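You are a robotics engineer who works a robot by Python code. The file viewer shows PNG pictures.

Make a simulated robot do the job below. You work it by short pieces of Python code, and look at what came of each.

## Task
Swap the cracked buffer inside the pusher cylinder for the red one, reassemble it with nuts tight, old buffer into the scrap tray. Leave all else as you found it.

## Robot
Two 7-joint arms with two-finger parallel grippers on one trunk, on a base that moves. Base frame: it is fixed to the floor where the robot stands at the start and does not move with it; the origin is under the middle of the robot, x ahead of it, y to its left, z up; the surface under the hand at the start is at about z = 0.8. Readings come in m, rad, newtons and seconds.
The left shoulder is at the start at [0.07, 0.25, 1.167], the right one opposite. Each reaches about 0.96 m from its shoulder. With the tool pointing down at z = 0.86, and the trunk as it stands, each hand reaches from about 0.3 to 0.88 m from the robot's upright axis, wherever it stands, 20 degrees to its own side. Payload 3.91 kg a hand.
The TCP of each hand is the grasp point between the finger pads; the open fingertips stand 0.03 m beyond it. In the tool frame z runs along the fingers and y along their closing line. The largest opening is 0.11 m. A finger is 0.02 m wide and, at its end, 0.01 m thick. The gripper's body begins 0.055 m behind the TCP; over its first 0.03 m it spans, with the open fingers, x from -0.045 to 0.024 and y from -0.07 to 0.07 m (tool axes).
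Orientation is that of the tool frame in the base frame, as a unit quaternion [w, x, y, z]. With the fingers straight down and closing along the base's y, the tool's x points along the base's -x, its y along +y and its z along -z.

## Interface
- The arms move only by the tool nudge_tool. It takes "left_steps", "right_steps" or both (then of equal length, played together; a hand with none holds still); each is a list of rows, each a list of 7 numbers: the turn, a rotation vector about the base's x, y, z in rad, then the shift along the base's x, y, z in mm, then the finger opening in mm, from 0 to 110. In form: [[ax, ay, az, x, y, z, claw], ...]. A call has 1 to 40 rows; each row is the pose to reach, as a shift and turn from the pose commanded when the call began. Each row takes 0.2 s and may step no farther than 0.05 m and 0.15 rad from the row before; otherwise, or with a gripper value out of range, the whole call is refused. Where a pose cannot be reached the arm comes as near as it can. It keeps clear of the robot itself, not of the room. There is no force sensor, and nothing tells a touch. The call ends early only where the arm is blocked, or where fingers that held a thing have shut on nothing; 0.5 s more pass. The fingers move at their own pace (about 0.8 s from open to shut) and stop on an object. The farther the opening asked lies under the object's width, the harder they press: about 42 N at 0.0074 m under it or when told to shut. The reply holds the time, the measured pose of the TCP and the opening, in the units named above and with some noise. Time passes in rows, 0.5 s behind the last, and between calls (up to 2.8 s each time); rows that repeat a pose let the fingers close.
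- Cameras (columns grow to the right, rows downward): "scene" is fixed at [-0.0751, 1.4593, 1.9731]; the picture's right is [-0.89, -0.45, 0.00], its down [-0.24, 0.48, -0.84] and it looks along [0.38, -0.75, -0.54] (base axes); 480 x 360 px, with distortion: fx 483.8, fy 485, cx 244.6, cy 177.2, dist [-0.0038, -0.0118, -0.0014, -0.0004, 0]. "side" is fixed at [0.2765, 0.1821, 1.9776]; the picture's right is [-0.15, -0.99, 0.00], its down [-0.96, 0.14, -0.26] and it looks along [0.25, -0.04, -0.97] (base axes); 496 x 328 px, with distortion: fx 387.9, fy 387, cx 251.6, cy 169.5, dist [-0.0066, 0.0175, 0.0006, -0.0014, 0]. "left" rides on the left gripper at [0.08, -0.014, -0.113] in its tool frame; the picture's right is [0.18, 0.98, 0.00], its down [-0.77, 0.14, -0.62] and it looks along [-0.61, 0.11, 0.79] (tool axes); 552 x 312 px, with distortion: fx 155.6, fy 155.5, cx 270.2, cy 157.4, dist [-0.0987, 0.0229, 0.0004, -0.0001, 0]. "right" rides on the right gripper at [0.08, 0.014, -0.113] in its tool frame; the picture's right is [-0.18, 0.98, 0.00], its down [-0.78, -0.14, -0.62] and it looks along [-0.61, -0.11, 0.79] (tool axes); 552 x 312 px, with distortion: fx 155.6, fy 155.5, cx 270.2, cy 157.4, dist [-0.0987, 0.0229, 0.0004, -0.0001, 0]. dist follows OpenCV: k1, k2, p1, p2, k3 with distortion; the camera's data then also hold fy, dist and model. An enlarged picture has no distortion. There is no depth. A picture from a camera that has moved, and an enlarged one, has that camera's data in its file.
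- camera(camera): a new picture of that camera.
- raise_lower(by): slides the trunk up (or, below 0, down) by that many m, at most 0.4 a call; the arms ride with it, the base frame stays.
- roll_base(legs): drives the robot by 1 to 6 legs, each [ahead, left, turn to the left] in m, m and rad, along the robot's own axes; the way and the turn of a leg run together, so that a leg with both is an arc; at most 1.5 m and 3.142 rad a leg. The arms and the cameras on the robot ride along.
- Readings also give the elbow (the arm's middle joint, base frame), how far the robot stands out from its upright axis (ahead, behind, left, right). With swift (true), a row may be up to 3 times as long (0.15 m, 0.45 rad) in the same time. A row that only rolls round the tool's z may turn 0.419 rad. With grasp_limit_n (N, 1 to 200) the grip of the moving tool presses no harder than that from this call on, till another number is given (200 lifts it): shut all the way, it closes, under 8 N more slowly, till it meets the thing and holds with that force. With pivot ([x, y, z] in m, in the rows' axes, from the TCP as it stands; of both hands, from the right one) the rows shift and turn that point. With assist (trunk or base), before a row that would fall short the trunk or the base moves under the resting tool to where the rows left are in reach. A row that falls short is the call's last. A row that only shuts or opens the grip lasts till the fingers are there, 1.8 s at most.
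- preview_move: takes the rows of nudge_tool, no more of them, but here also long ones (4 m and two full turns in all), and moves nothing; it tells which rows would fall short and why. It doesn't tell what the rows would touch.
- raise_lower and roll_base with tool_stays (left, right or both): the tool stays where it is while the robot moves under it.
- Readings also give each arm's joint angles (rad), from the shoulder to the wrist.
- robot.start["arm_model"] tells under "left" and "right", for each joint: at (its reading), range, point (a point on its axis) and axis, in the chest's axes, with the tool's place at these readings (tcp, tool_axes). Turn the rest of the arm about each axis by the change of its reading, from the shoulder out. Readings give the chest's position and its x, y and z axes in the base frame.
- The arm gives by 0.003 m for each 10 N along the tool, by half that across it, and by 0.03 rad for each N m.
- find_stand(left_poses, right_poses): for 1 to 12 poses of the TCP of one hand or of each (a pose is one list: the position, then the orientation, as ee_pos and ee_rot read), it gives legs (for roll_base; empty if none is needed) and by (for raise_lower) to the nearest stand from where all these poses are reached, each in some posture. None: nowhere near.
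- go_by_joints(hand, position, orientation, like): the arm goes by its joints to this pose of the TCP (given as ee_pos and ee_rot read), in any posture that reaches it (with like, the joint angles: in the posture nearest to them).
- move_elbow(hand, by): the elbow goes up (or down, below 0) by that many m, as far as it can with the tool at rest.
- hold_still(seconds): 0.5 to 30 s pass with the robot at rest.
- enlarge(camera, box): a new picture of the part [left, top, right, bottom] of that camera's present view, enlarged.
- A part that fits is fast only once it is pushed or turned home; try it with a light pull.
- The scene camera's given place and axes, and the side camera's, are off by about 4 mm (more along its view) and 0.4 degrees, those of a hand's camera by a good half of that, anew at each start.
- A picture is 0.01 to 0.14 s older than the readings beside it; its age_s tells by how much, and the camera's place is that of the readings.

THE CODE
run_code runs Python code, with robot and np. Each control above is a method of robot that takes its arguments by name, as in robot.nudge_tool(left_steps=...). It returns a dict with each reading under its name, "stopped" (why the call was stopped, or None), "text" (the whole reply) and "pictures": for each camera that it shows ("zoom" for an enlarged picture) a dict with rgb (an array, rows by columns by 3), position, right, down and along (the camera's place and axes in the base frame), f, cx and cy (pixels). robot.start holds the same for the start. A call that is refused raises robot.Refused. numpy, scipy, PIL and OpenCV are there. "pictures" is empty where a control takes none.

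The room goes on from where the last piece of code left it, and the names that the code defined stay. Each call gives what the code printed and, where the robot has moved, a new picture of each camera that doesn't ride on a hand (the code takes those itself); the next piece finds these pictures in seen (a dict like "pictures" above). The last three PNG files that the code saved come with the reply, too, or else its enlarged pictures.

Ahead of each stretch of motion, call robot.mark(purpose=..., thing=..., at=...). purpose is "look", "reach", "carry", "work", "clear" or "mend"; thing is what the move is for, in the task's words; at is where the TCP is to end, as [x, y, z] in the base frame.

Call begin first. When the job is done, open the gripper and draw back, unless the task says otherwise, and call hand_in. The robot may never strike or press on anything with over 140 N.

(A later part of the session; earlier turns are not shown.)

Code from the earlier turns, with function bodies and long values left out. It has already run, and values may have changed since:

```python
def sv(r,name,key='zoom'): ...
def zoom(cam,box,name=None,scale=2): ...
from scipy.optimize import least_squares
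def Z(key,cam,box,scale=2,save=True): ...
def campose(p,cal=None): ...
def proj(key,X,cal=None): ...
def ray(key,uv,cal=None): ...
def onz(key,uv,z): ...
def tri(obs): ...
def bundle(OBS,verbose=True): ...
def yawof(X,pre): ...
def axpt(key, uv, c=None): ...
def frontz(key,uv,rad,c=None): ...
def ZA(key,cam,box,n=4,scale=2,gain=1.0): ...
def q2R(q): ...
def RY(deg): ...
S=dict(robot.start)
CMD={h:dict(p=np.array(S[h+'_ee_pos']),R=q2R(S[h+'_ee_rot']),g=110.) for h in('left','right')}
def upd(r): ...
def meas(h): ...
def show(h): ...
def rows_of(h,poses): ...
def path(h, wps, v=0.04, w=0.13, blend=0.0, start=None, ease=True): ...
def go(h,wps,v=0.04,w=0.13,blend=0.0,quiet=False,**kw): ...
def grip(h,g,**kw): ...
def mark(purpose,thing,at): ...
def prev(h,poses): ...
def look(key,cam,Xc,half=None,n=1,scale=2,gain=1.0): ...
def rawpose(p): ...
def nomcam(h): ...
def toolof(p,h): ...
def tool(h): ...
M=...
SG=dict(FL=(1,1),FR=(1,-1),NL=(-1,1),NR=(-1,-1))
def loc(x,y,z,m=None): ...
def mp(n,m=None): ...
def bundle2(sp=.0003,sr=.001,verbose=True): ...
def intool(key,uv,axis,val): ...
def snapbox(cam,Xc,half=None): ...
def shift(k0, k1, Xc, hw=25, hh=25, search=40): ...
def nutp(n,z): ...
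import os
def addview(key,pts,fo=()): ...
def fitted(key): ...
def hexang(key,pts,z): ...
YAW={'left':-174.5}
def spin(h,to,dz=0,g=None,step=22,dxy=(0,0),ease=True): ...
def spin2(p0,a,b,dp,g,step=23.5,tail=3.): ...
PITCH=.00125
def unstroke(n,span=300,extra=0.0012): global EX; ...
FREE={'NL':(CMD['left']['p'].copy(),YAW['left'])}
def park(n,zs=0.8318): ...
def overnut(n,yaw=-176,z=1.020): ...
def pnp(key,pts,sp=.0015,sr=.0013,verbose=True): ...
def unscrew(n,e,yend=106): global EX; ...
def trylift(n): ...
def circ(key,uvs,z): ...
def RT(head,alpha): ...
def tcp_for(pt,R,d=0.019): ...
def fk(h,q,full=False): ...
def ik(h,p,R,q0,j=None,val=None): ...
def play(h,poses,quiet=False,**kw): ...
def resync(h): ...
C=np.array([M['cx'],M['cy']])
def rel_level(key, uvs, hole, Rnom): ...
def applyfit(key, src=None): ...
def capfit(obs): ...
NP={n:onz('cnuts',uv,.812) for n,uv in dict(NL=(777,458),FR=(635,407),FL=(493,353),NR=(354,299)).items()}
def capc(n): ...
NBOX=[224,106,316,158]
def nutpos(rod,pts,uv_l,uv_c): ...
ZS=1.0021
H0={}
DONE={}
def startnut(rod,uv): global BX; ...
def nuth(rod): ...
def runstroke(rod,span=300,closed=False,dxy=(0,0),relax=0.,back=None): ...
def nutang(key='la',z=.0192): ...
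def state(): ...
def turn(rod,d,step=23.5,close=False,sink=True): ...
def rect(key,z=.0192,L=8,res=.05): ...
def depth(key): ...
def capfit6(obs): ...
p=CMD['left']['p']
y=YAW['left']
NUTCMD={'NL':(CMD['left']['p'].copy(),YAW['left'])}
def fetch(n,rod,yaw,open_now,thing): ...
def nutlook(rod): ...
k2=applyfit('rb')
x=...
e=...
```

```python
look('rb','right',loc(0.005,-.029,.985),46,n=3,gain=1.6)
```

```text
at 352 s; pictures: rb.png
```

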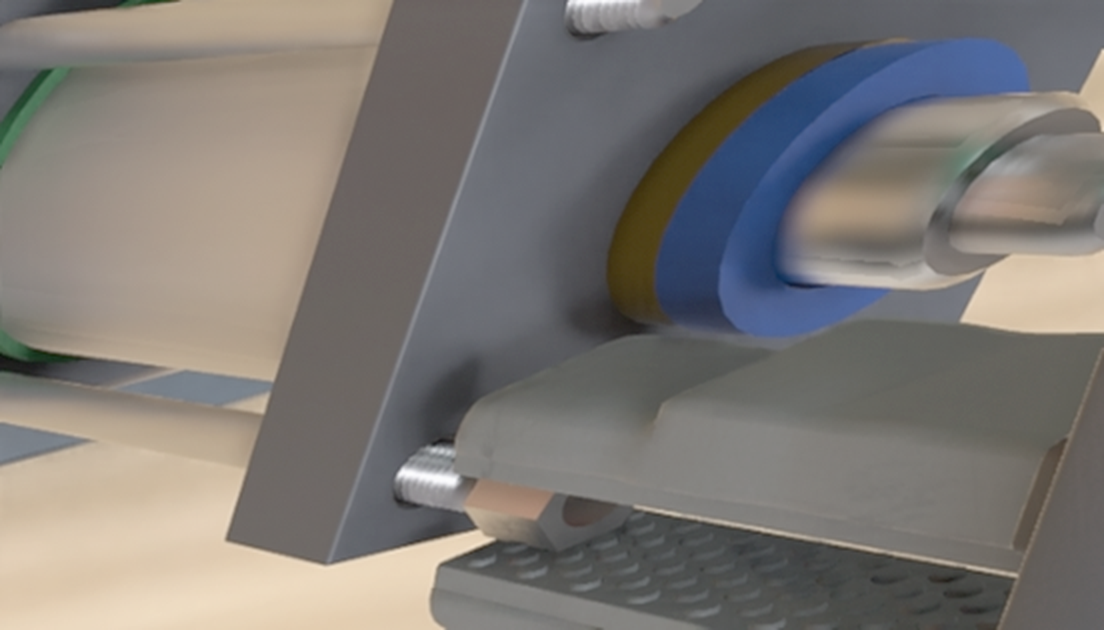

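```python
pnp('rb',[(capc('FR'),(330,563))],sp=.001,sr=.0008);k2=applyfit('rb')
Rw=RY(106).as_matrix();kl='laF'
def res(Xn):
    cn=lambda a:Xn+Rw@[.00755*np.cos(np.radians(a)),.00755*np.sin(np.radians(a)),0]
    return np.r_[proj('cb',Xn)-(476,304),proj(k2,cn(0))-(538,518),proj(k2,cn(-60))-(555,550)]
s=least_squares(res,nutp('FR',.995),x_scale=1e-3);e2=s.x-nutp('FR',M['zn']);print(e2*1000,s.fun)
def setnut(rod,e,gain=.9):
    global ZS
    p=CMD['left']['p']-np.array([e[0],e[1],0])*gain;ZS=p[2]-e[2];R=CMD['left']['R'];print('seat z',ZS)
    mark('work','nut onto its thread',[p[0],p[1],ZS+.004])
    play('left',[(np.array([p[0],p[1],ZS+d]),R,0) for d in(min(e[2],.0125),.0113,.0101,.0087,.0072,.0056,.004)])
    nutlook(rod);os.remove('lb.png')
assert np.linalg.norm(e2-e)<.0012
setnut('FR',(e+e2)/2)
```

```text
pnp res [-0.2 -0.1] tcp [ 0.5194 -0.031   1.1414] tcp-cmd [-0.56 -0.99  1.38] tip [ 0.5195 -0.0309  1.1114]
[-0.3793  1.3167 13.0709] [ 0.1411  0.1122 -2.5556 -0.0095  2.617   0.1904]
seat z 1.001299809683867
t=353.6 left p=[0.5225 0.2479 1.0091] err_mm=[-2.7  0.2  3.8] rot_err_deg=[ 0.18 -0.14  0.01] w=12.0 q=[-0.82  2.44  0.66  2.    1.98 -1.05  2.79] stop=None
at 354 s; pictures: scene, side, cb.png, la.png
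```

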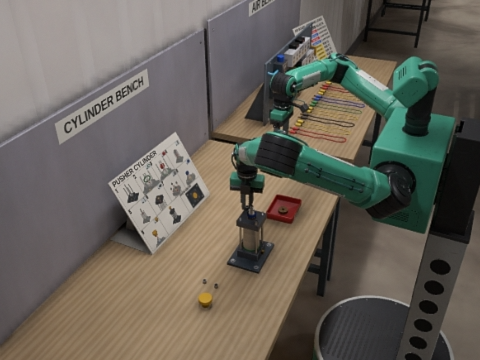

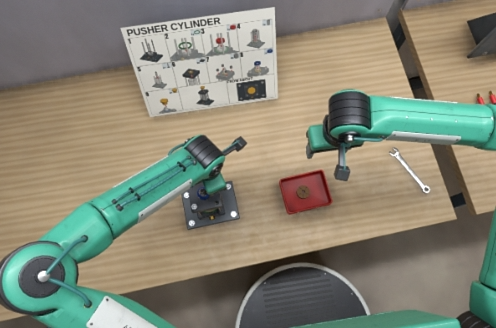

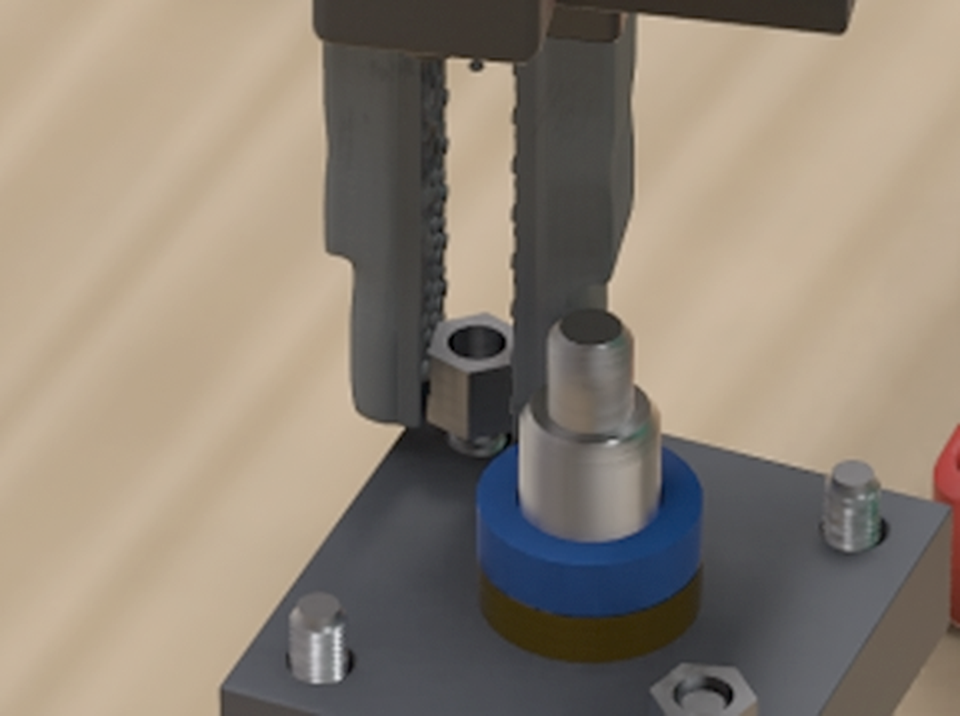

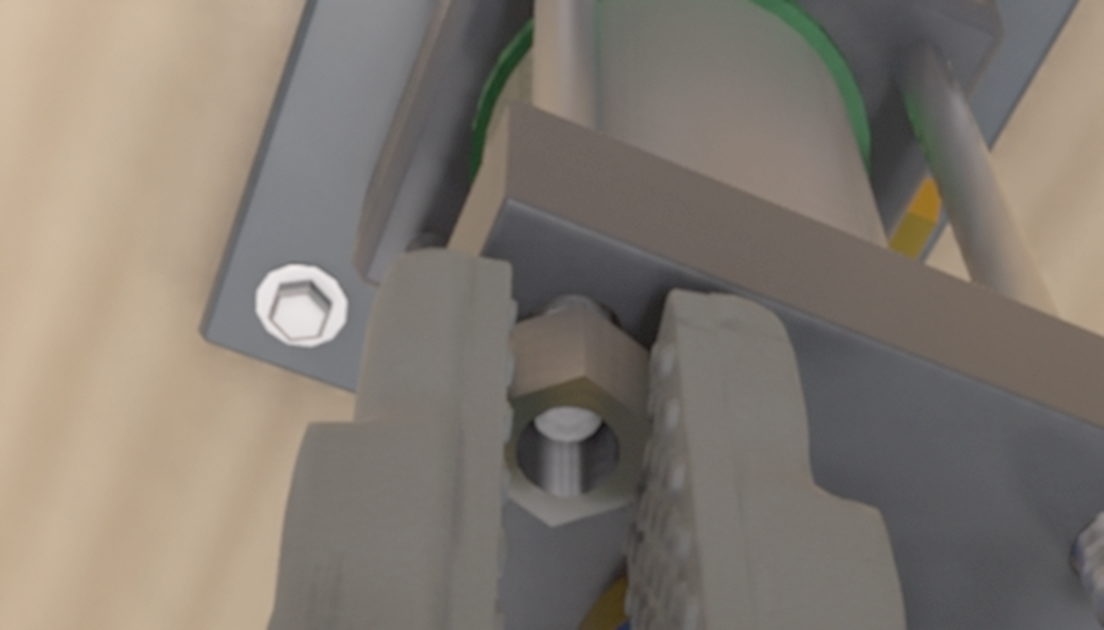

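```python
ZSEAT={n:.9823 for n in SG}
startnut('FR',(477,342));print(tool('left')[0])
def firststroke(rod,ox,relax):
    p=CMD['left']['p'];y=YAW['left'];ax=p+RY(y).apply([ox,0,0]);dz=-PITCH*300/360
    pp=[(q-R.apply([ox,0,0]),R,g) for q,R,g in spin2(ax,y,y-300,[0,0,dz+relax],0,tail=4.)]
    p1=pp[-1][0];pp+=[(p1,RY(y-300),20)];a1=ax+[0,0,dz+relax]
    pp+=[(q+(p1-a1)*max(0,1-(i+1)/2.),R,g) for i,(q,R,g) in enumerate(spin2(a1,y-300,y,[0,0,0],20))]
    play('left',pp);DONE[rod]+=300
assert H0['FR']<.0056
mark('work','nut',CMD['left']['p']-[0,0,.004])
firststroke('FR',-.0018,.0008);h=nuth('FR')
nutlook('FR');os.remove('lb.png')
```

```text
start height 5.200000000000093
[0.523  0.2461 1.0072]
t=360.3 left p=[0.5217 0.2476 1.0064] err_mm=[-3.  -1.8  1.3] rot_err_deg=[0.14 0.18 0.1 ] w=20.3 q=[-0.81  2.45  0.65  2.    1.99 -1.04  2.78] stop=None
FR turned 300 height mm 4.23 side 0.00 score 0.93
at 360 s; pictures: scene, side, cb.png, la.png
```

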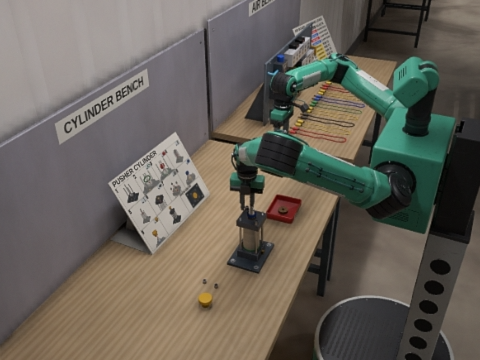

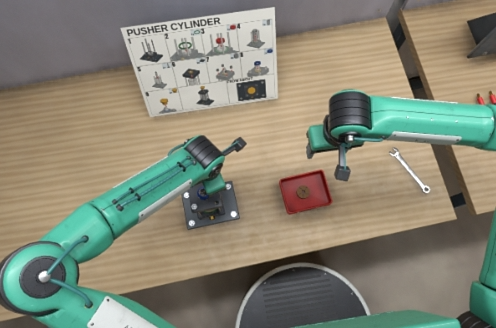

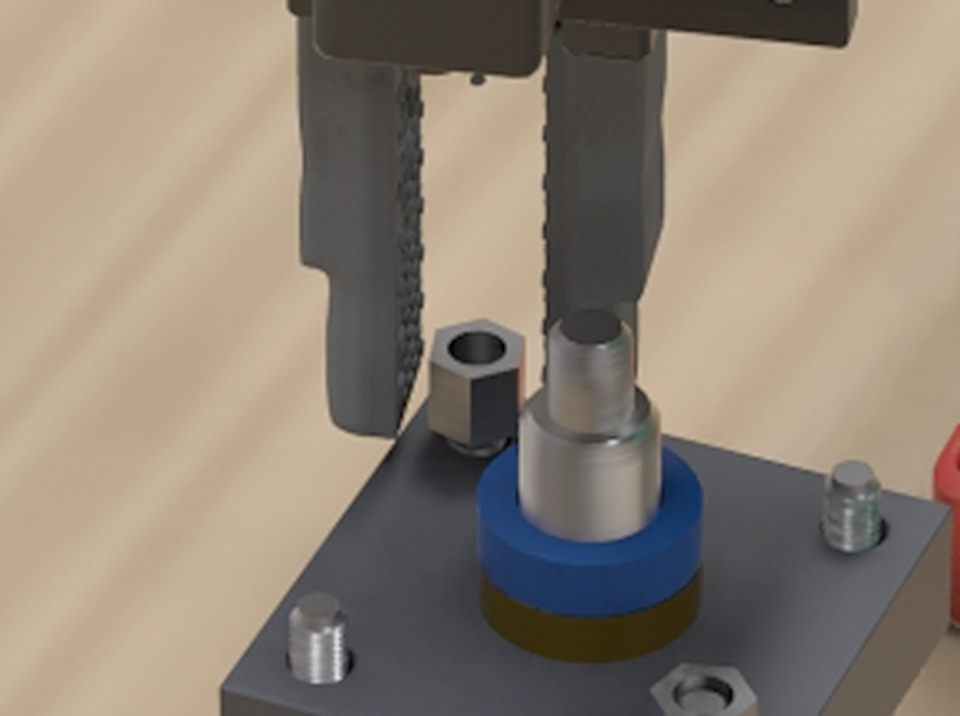

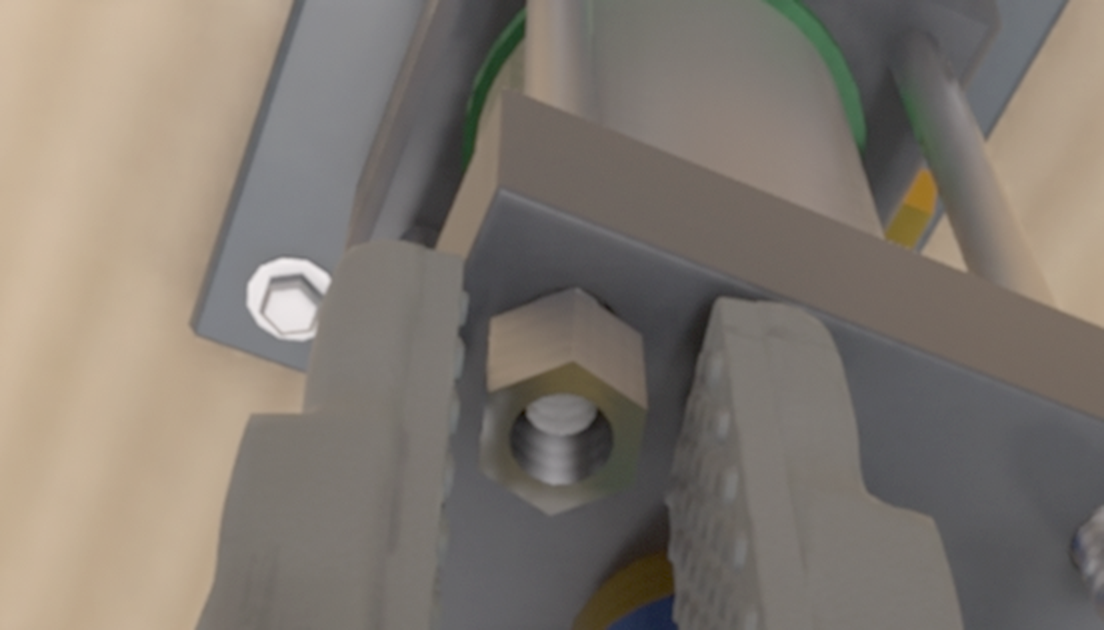

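```python
def rundown(rod,h,dxy=(0,0),relax=.0001,last=214):
    for i in range(3):
        runstroke(rod,relax=relax,dxy=dxy if i==0 else (0,0));h1=nuth(rod);assert 0.6<h-h1<1.4;h=h1
    turn(rod,last,close=True);state();print(depth('la'),DONE)
    look('cb','scene',nutp('NL',.985),20,n=3,gain=1.7);look('rb','right',[*C,0.97],55,n=2,gain=1.4)
rundown('FR',h,dxy=(.0004,.0001))
```

```text
t=367.6 left p=[0.5213 0.249  1.005 ] err_mm=[-3.8 -0.5  0.9] rot_err_deg=[0.02 0.41 0.35] w=20.3 q=[-0.81  2.45  0.65  2.    1.99 -1.04  2.78] stop=None
FR turned 600 height mm 3.22 side 0.00 score 0.96
t=374.9 left p=[0.5222 0.2499 1.0042] err_mm=[-2.9  0.4  1. ] rot_err_deg=[ 0.18 -0.14  0.1 ] w=20.3 q=[-0.81  2.45  0.64  2.01  1.98 -1.03  2.78] stop=None
FR turned 900 height mm 2.34 side 0.04 score 0.93
t=382.2 left p=[0.5222 0.2483 1.0035] err_mm=[-2.9 -1.2  1.3] rot_err_deg=[0.07 0.09 0.1 ] w=20.3 q=[-0.81  2.46  0.64  2.    1.99 -1.03  2.78] stop=None
FR turned 1200 height mm 1.37 side 0.07 score 0.83
yaw -108 lag [-0.07  0.02] w 0.0116 nut in pads (np.float64(-1.0), np.float64(0.05))
(np.float64(1.583), array([ 0.06, -0.01,  4.21,  1.04, -0.2 ,  3.05])) {'NL': 1414, 'FR': 1414}
at 385 s; pictures: scene, side, la.png, cb.png, rb.png
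```

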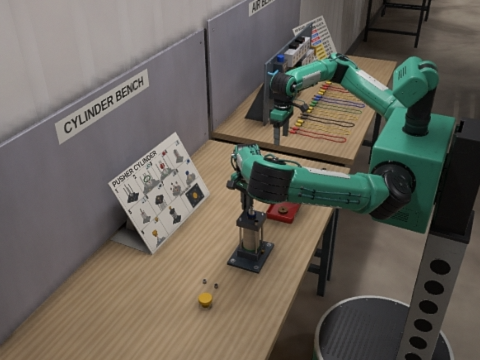

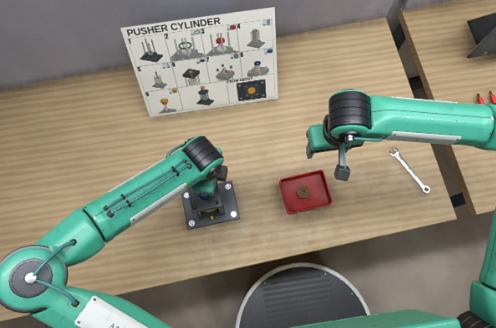

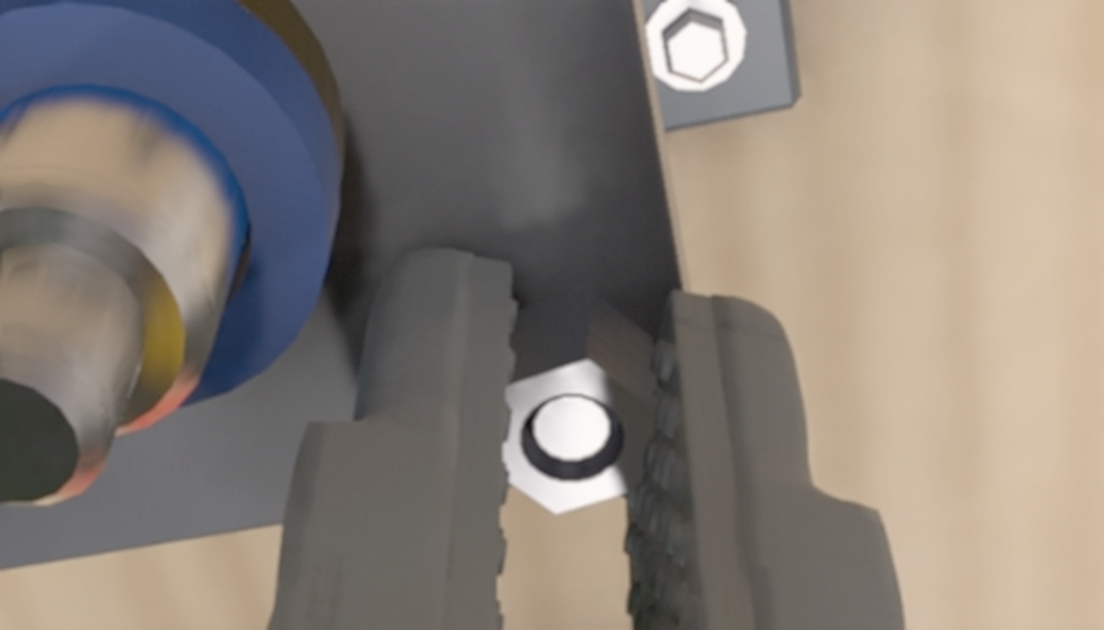

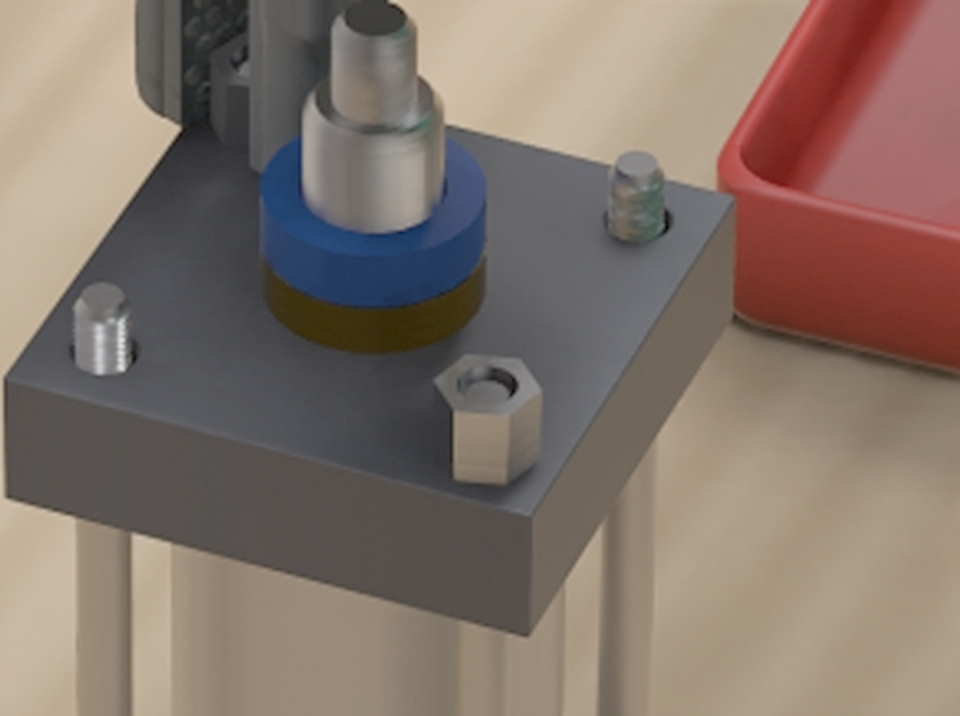

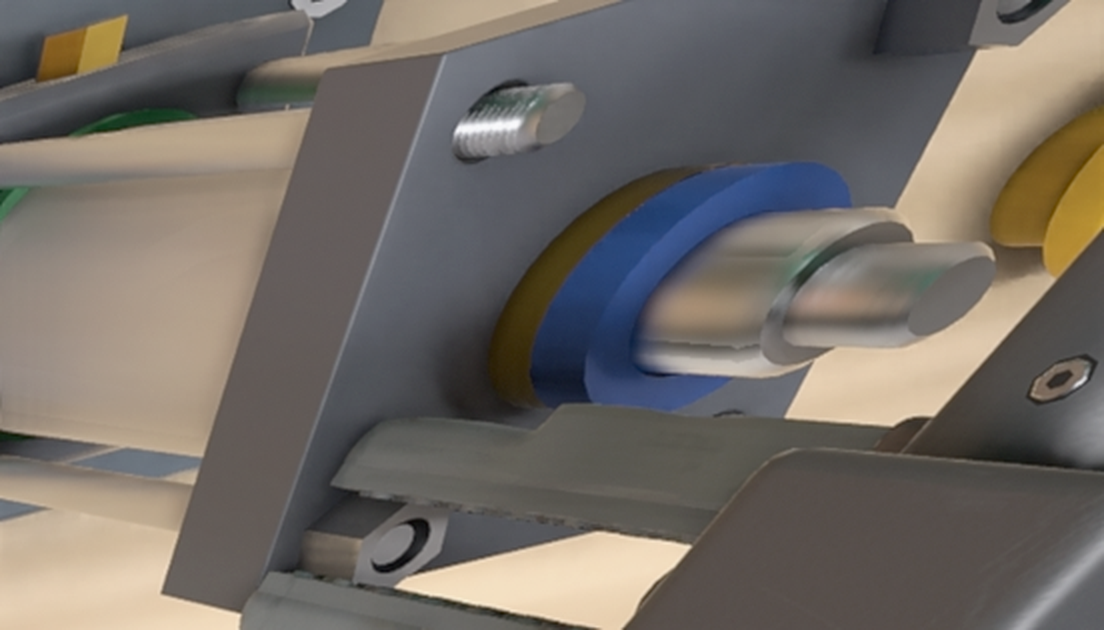

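```python
NUTCMD['FR']=(CMD['left']['p'].copy(),YAW['left'])
for n in('FL','NR'):NP[n]=NP[n]+[.0009,0,0]
fetch('FL','FL',110,20,'second nut')
```

```text
t=390.5 left p=[0.5263 0.4687 0.8319] err_mm=[-3.7 -0.5  0.6] rot_err_deg=[-0.11 -0.11 -0.23] w=12.0 q=[-1.02  2.15  0.36  1.75  1.79 -0.81  0.49] stop=None
t=394.8 left p=[0.5174 0.3059 1.0154] err_mm=[-2.8  0.1  0.9] rot_err_deg=[-0.22  0.29 -0.21] w=12.0 q=[-0.69  2.38  0.49  2.01  2.03 -1.02  2.69] stop=None
at 395 s; pictures: scene, side, lb.png, cb.png, la.png
```

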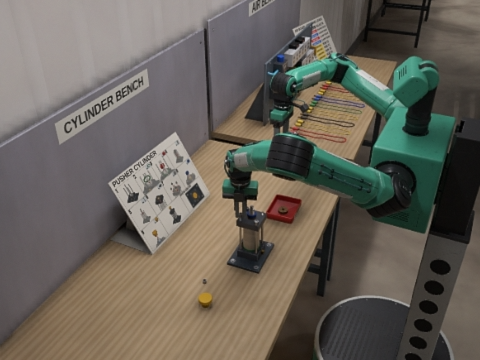

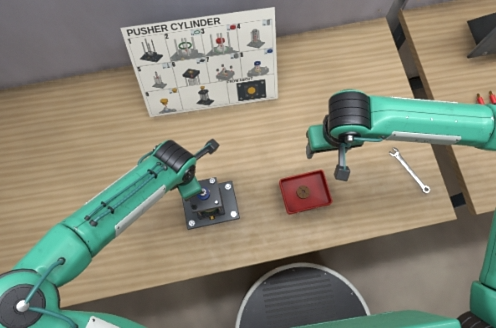

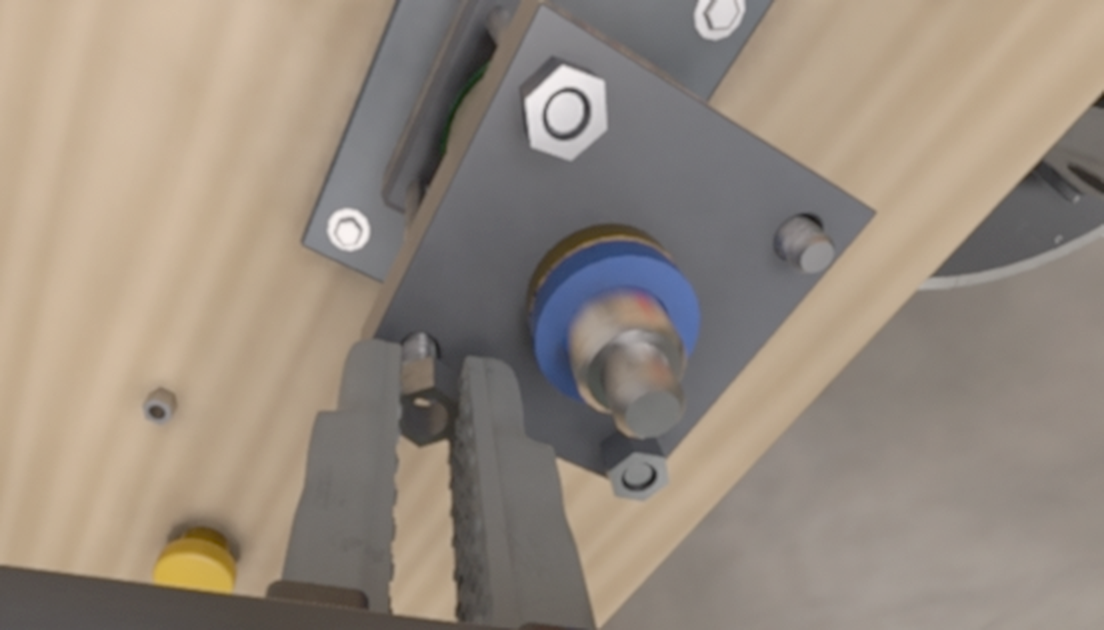

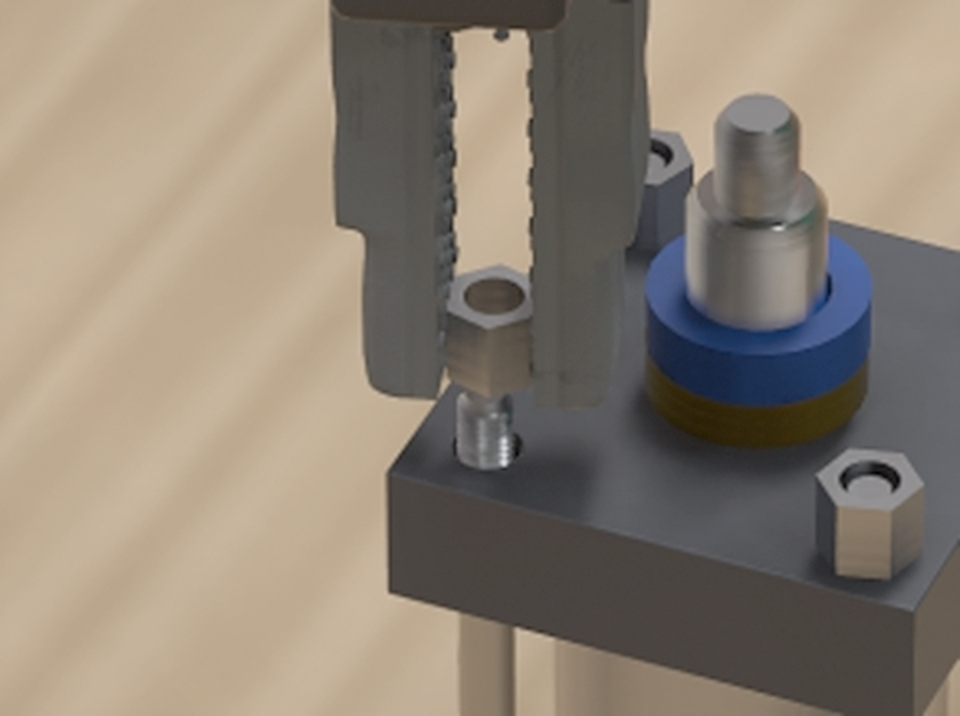

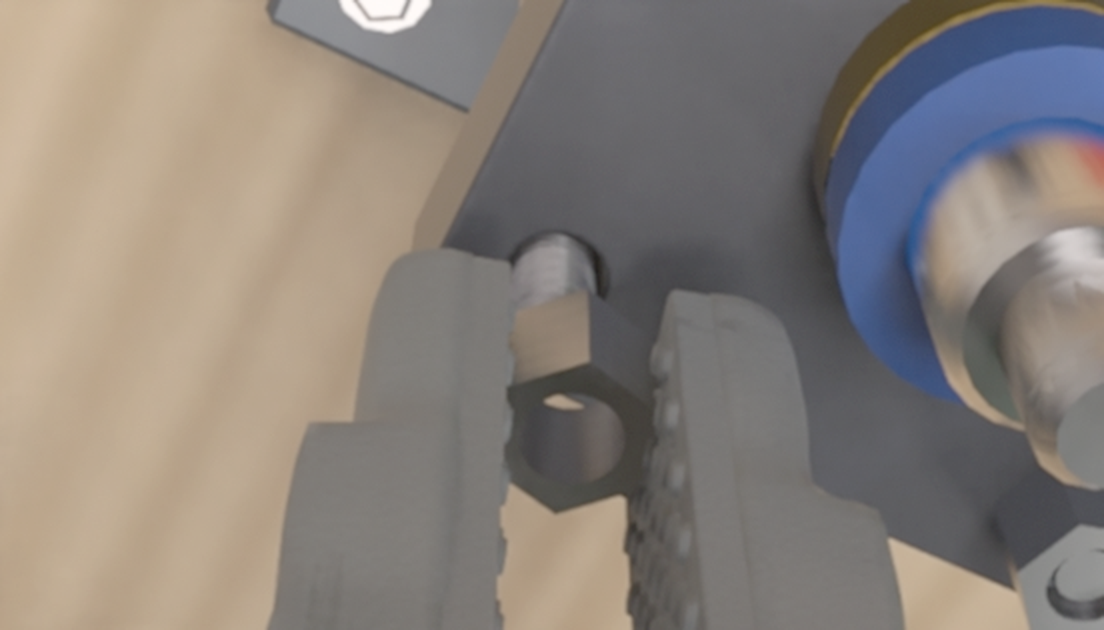

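```python
e=nutpos('FL',[('nFR',(566,113)),('nNL',(639,476)),('tNR',(816,256)),('bFL',(348,232)),('bNR',(721,14)),(capc('NR'),(876,212))],(571,438),(494,295))
assert np.linalg.norm(e[:2])<.0025
setnut('FL',e)
```

```text
pnp res [ 0.3  0.4 -0.  -0.3  0.3 -0.1 -0.3 -0.3 -0.1 -1.5 -0.6  1. ] tcp [0.5174 0.3057 1.0155] tcp-cmd [-2.83 -0.09  1.02] tip [0.5173 0.3056 0.9855]
nut top rel. seated [-1.0395 -0.9113 15.1185] [0.2124 0.2124] in tool [ 0.6047 -0.3504 18.3123]
seat z 0.9993815044366469
t=396.4 left p=[0.5186 0.3074 1.007 ] err_mm=[-2.6  0.7  3.6] rot_err_deg=[-0.09  0.07 -0.21] w=12.0 q=[-0.7   2.39  0.48  2.    2.01 -1.    2.7 ] stop=None
at 396 s; pictures: scene, side, cb.png, la.png
```

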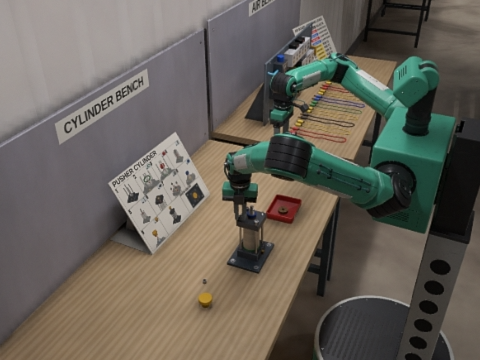

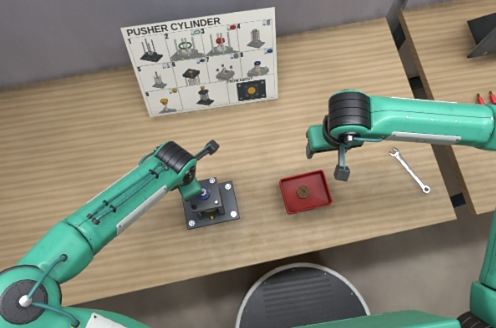

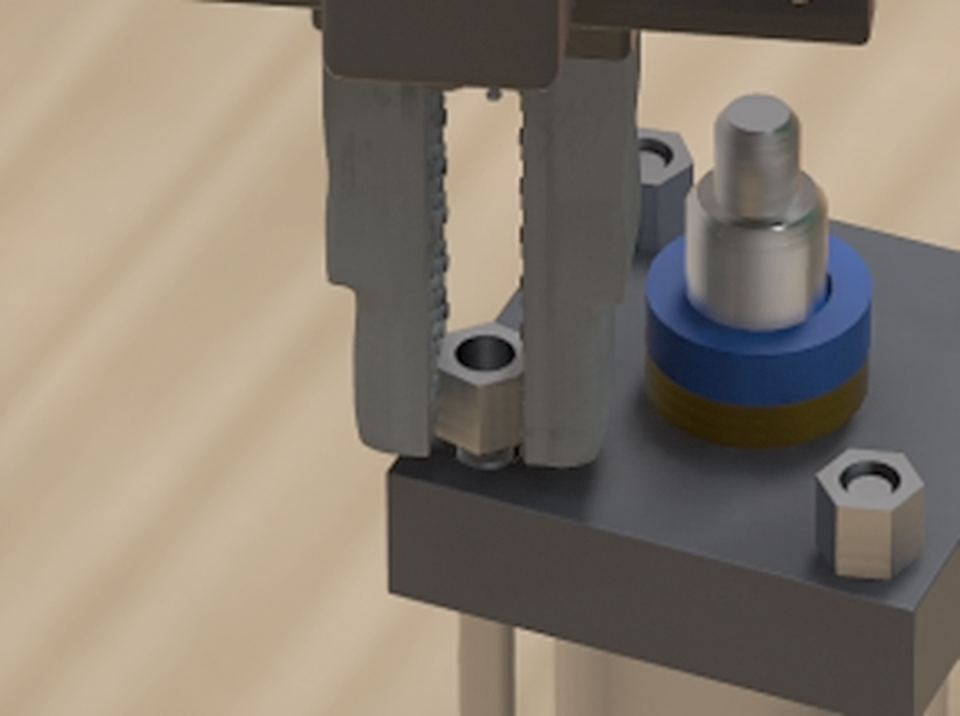

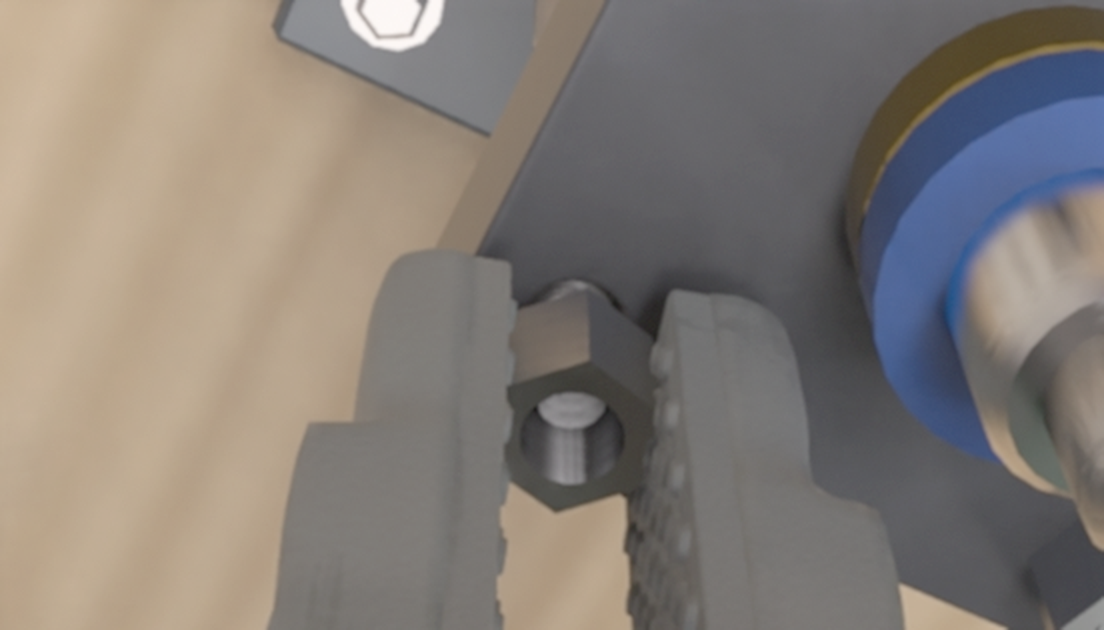

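```python
startnut('FL',(485,353));assert H0['FL']<.0056
mark('work','nut',[*CMD['left']['p'][:2],1.0015])
firststroke('FL',.0003,1.0050+.00104-CMD['left']['p'][2]);h=nuth('FL');assert 0.7<H0['FL']*1000-h<1.4
rundown('FL',h)
```

```text
start height 5.000000000000004
t=403.2 left p=[0.5179 0.3059 1.0055] err_mm=[-3.4 -0.5  0.5] rot_err_deg=[ 0.03 -0.16  0.46] w=20.1 q=[-0.7   2.4   0.47  2.01  2.02 -0.99  2.71] stop=None
FL turned 300 height mm 3.98 side -0.08 score 0.92
t=410.5 left p=[0.5177 0.3051 1.0045] err_mm=[-3.6 -1.3  0.4] rot_err_deg=[ 0.07  0.09 -0.05] w=20.1 q=[-0.7   2.4   0.47  2.01  2.03 -0.99  2.7 ] stop=None
FL turned 600 height mm 2.99 side -0.03 score 0.96
t=417.8 left p=[0.5166 0.3061 1.004 ] err_mm=[-4.7 -0.3  0.9] rot_err_deg=[0.07 0.09 0.27] w=20.1 q=[-0.69  2.41  0.46  2.01  2.03 -0.98  2.7 ] stop=None
FL turned 900 height mm 2.19 side -0.04 score 0.86
t=425.2 left p=[0.518  0.3063 1.0033] err_mm=[-3.3 -0.1  1.1] rot_err_deg=[-0.16 -0.03 -0.05] w=20.1 q=[-0.7   2.4   0.46  2.01  2.02 -0.98  2.7 ] stop=None
FL turned 1200 height mm 1.18 side -0.14 score 0.73
yaw -104 lag [-0.2  -0.22] w 0.0119 nut in pads (np.float64(-2.0), np.float64(0.2))
(np.float64(1.564), array([ 0.16, -0.13,  4.19,  1.13, -0.31,  3.02])) {'NL': 1414, 'FR': 1414, 'FL': 1414}
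at 428 s; pictures: scene, side, la.png, cb.png, rb.png
```

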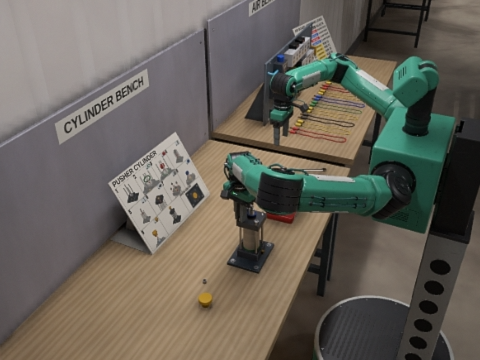

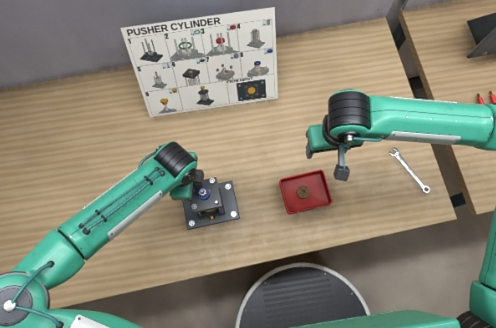

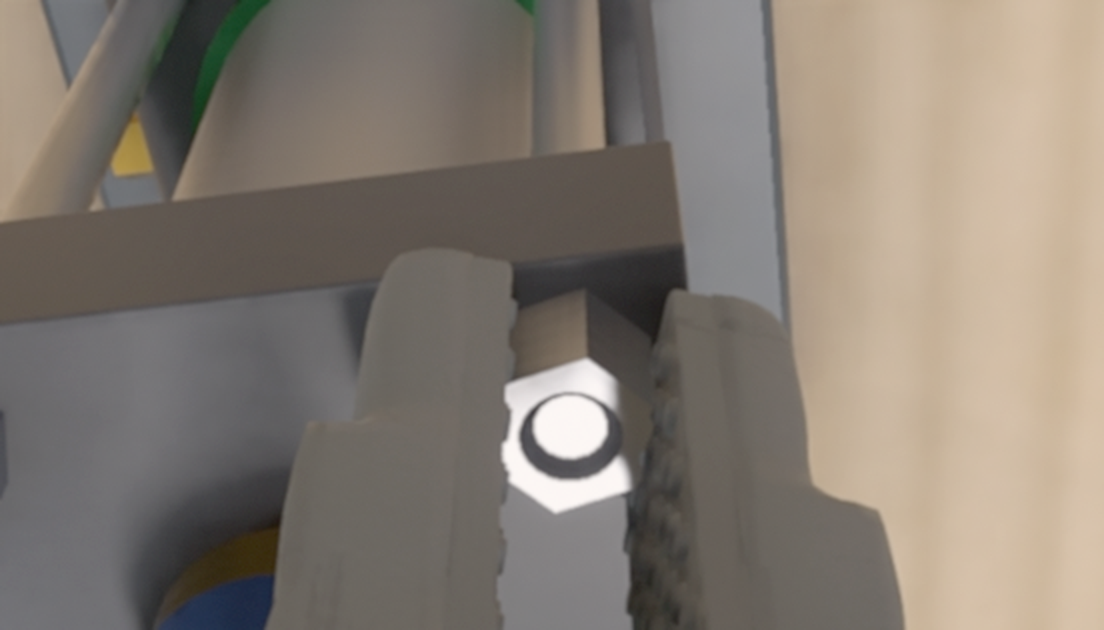

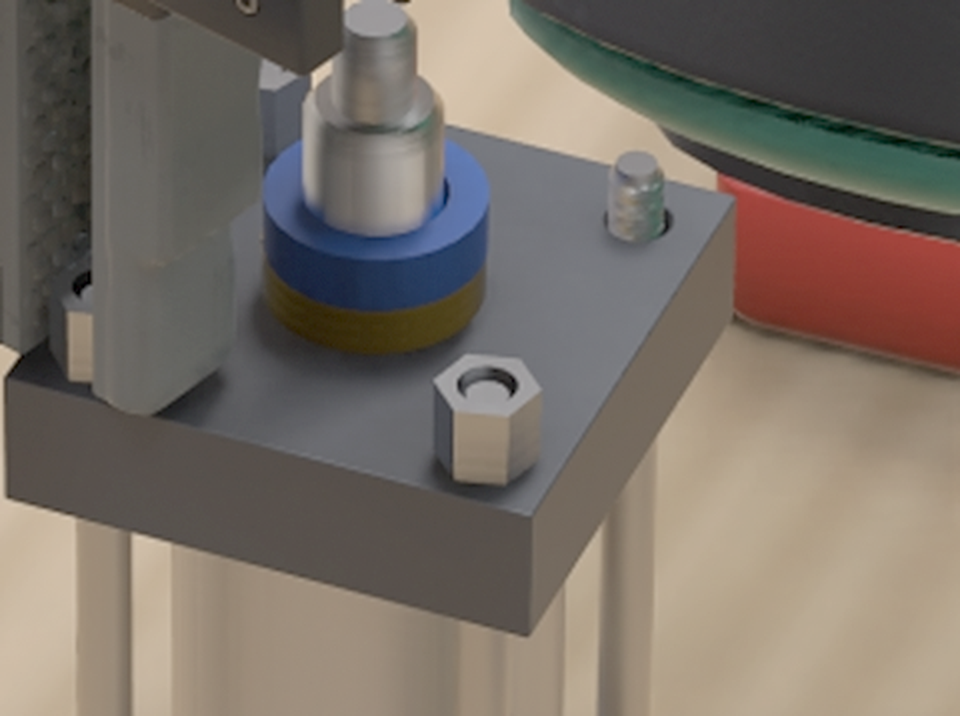

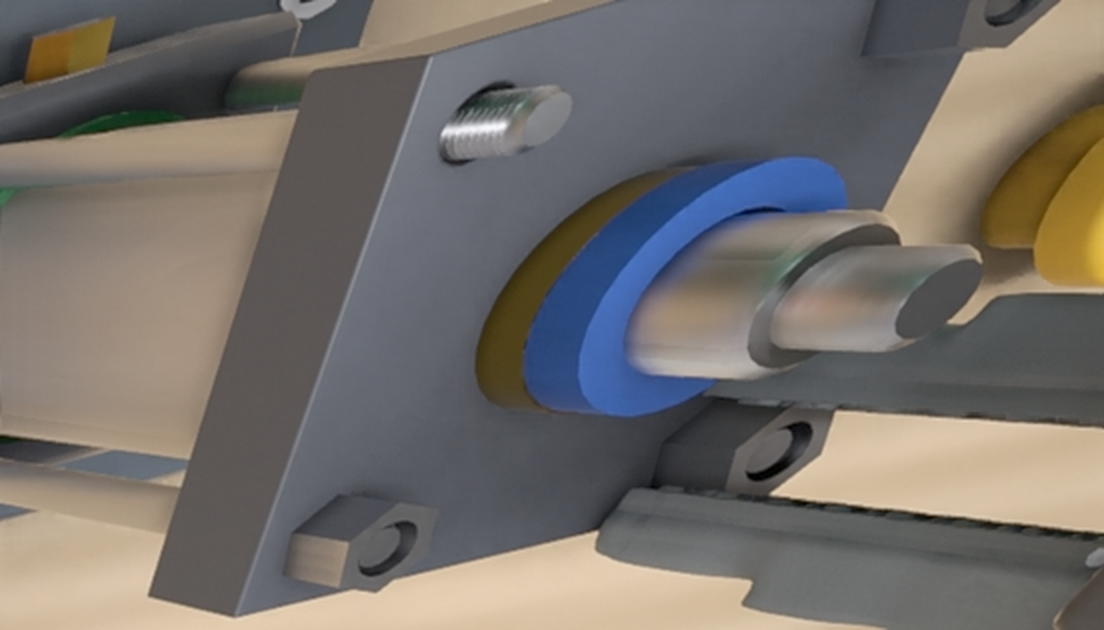

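```python
NUTCMD['FL']=(CMD['left']['p'].copy(),YAW['left'])
FREE['NR']=(FREE['NR'][0]+[.0008,.0002,0],104)
fetch('NR','NR',104,20,'third nut')
```

```text
t=433.5 left p=[0.5735 0.4691 0.8322] err_mm=[-1.4  0.6  0.9] rot_err_deg=[-0.11 -0.11  0.  ] w=11.8 q=[-1.1   2.25  0.42  1.61  1.93 -0.81  0.4 ] stop=None
t=437.7 left p=[0.4658 0.2459 1.0147] err_mm=[-1.8 -0.1  0.2] rot_err_deg=[0.23 0.11 0.06] w=11.8 q=[-0.71  2.4   0.62  2.18  1.96 -1.03  2.85] stop=None
at 438 s; pictures: scene, side, lb.png, cb.png, la.png
```

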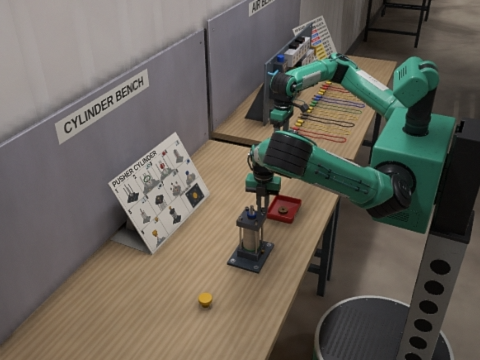

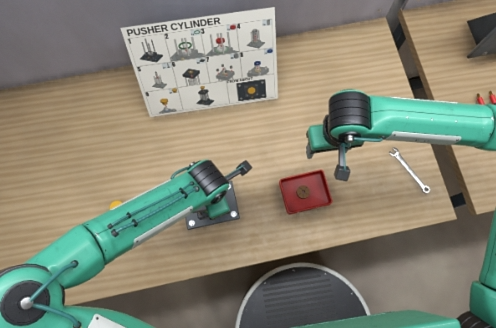

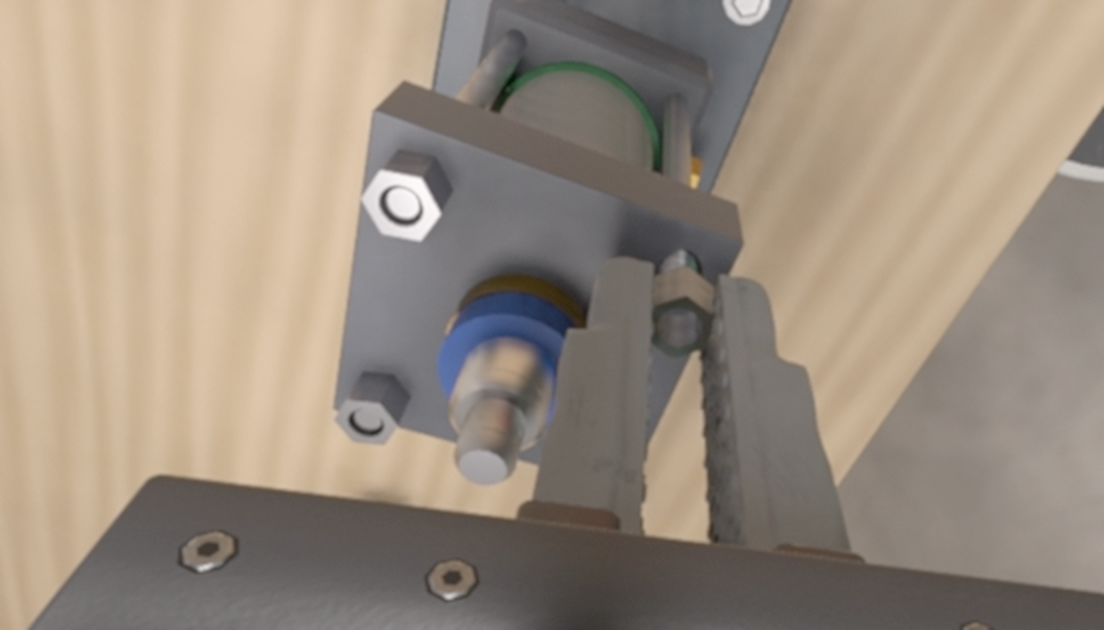

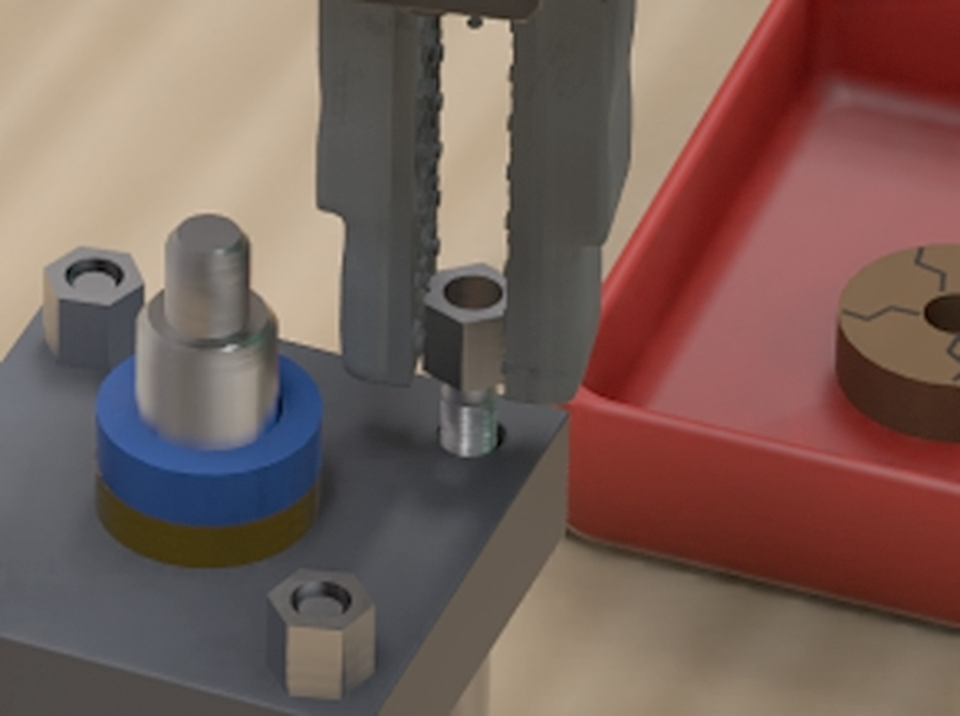

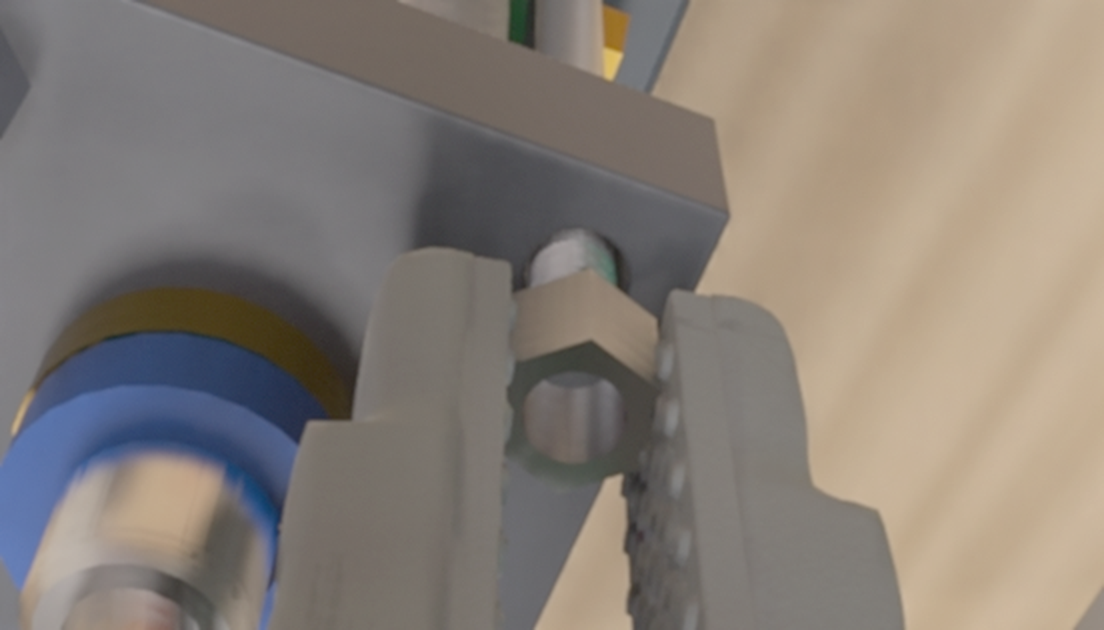

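```python
e=nutpos('NR',[('nFR',(401,205)),('nFL',(366,421)),(capc('FR'),(374,110)),(capc('NR'),(744,245)),(capc('FL'),(333,408))],(574,417),(473,293))
assert np.linalg.norm(e[:2])<.0028
e[2]=min(e[2],.0135)
setnut('NR',e)
```

```text
pnp res [ 1.   0.   0.7  0.3 -0.6  0.1 -0.8 -1.1 -0.4  0.7] tcp [0.465  0.2452 1.0158] tcp-cmd [-2.62 -0.81  1.28] tip [0.465  0.2453 0.9858]
nut top rel. seated [ 0.133  -0.5348 13.2279] [0.1289 0.1289] in tool [ 1.362   0.1181 20.4617]
seat z 1.0012720984682166
t=439.3 left p=[0.4633 0.2476 1.0079] err_mm=[-4.2  1.1  2.6] rot_err_deg=[0.23 0.11 0.06] w=11.8 q=[-0.72  2.41  0.61  2.18  1.94 -1.02  2.86] stop=None
at 439 s; pictures: scene, side, cb.png, la.png
```

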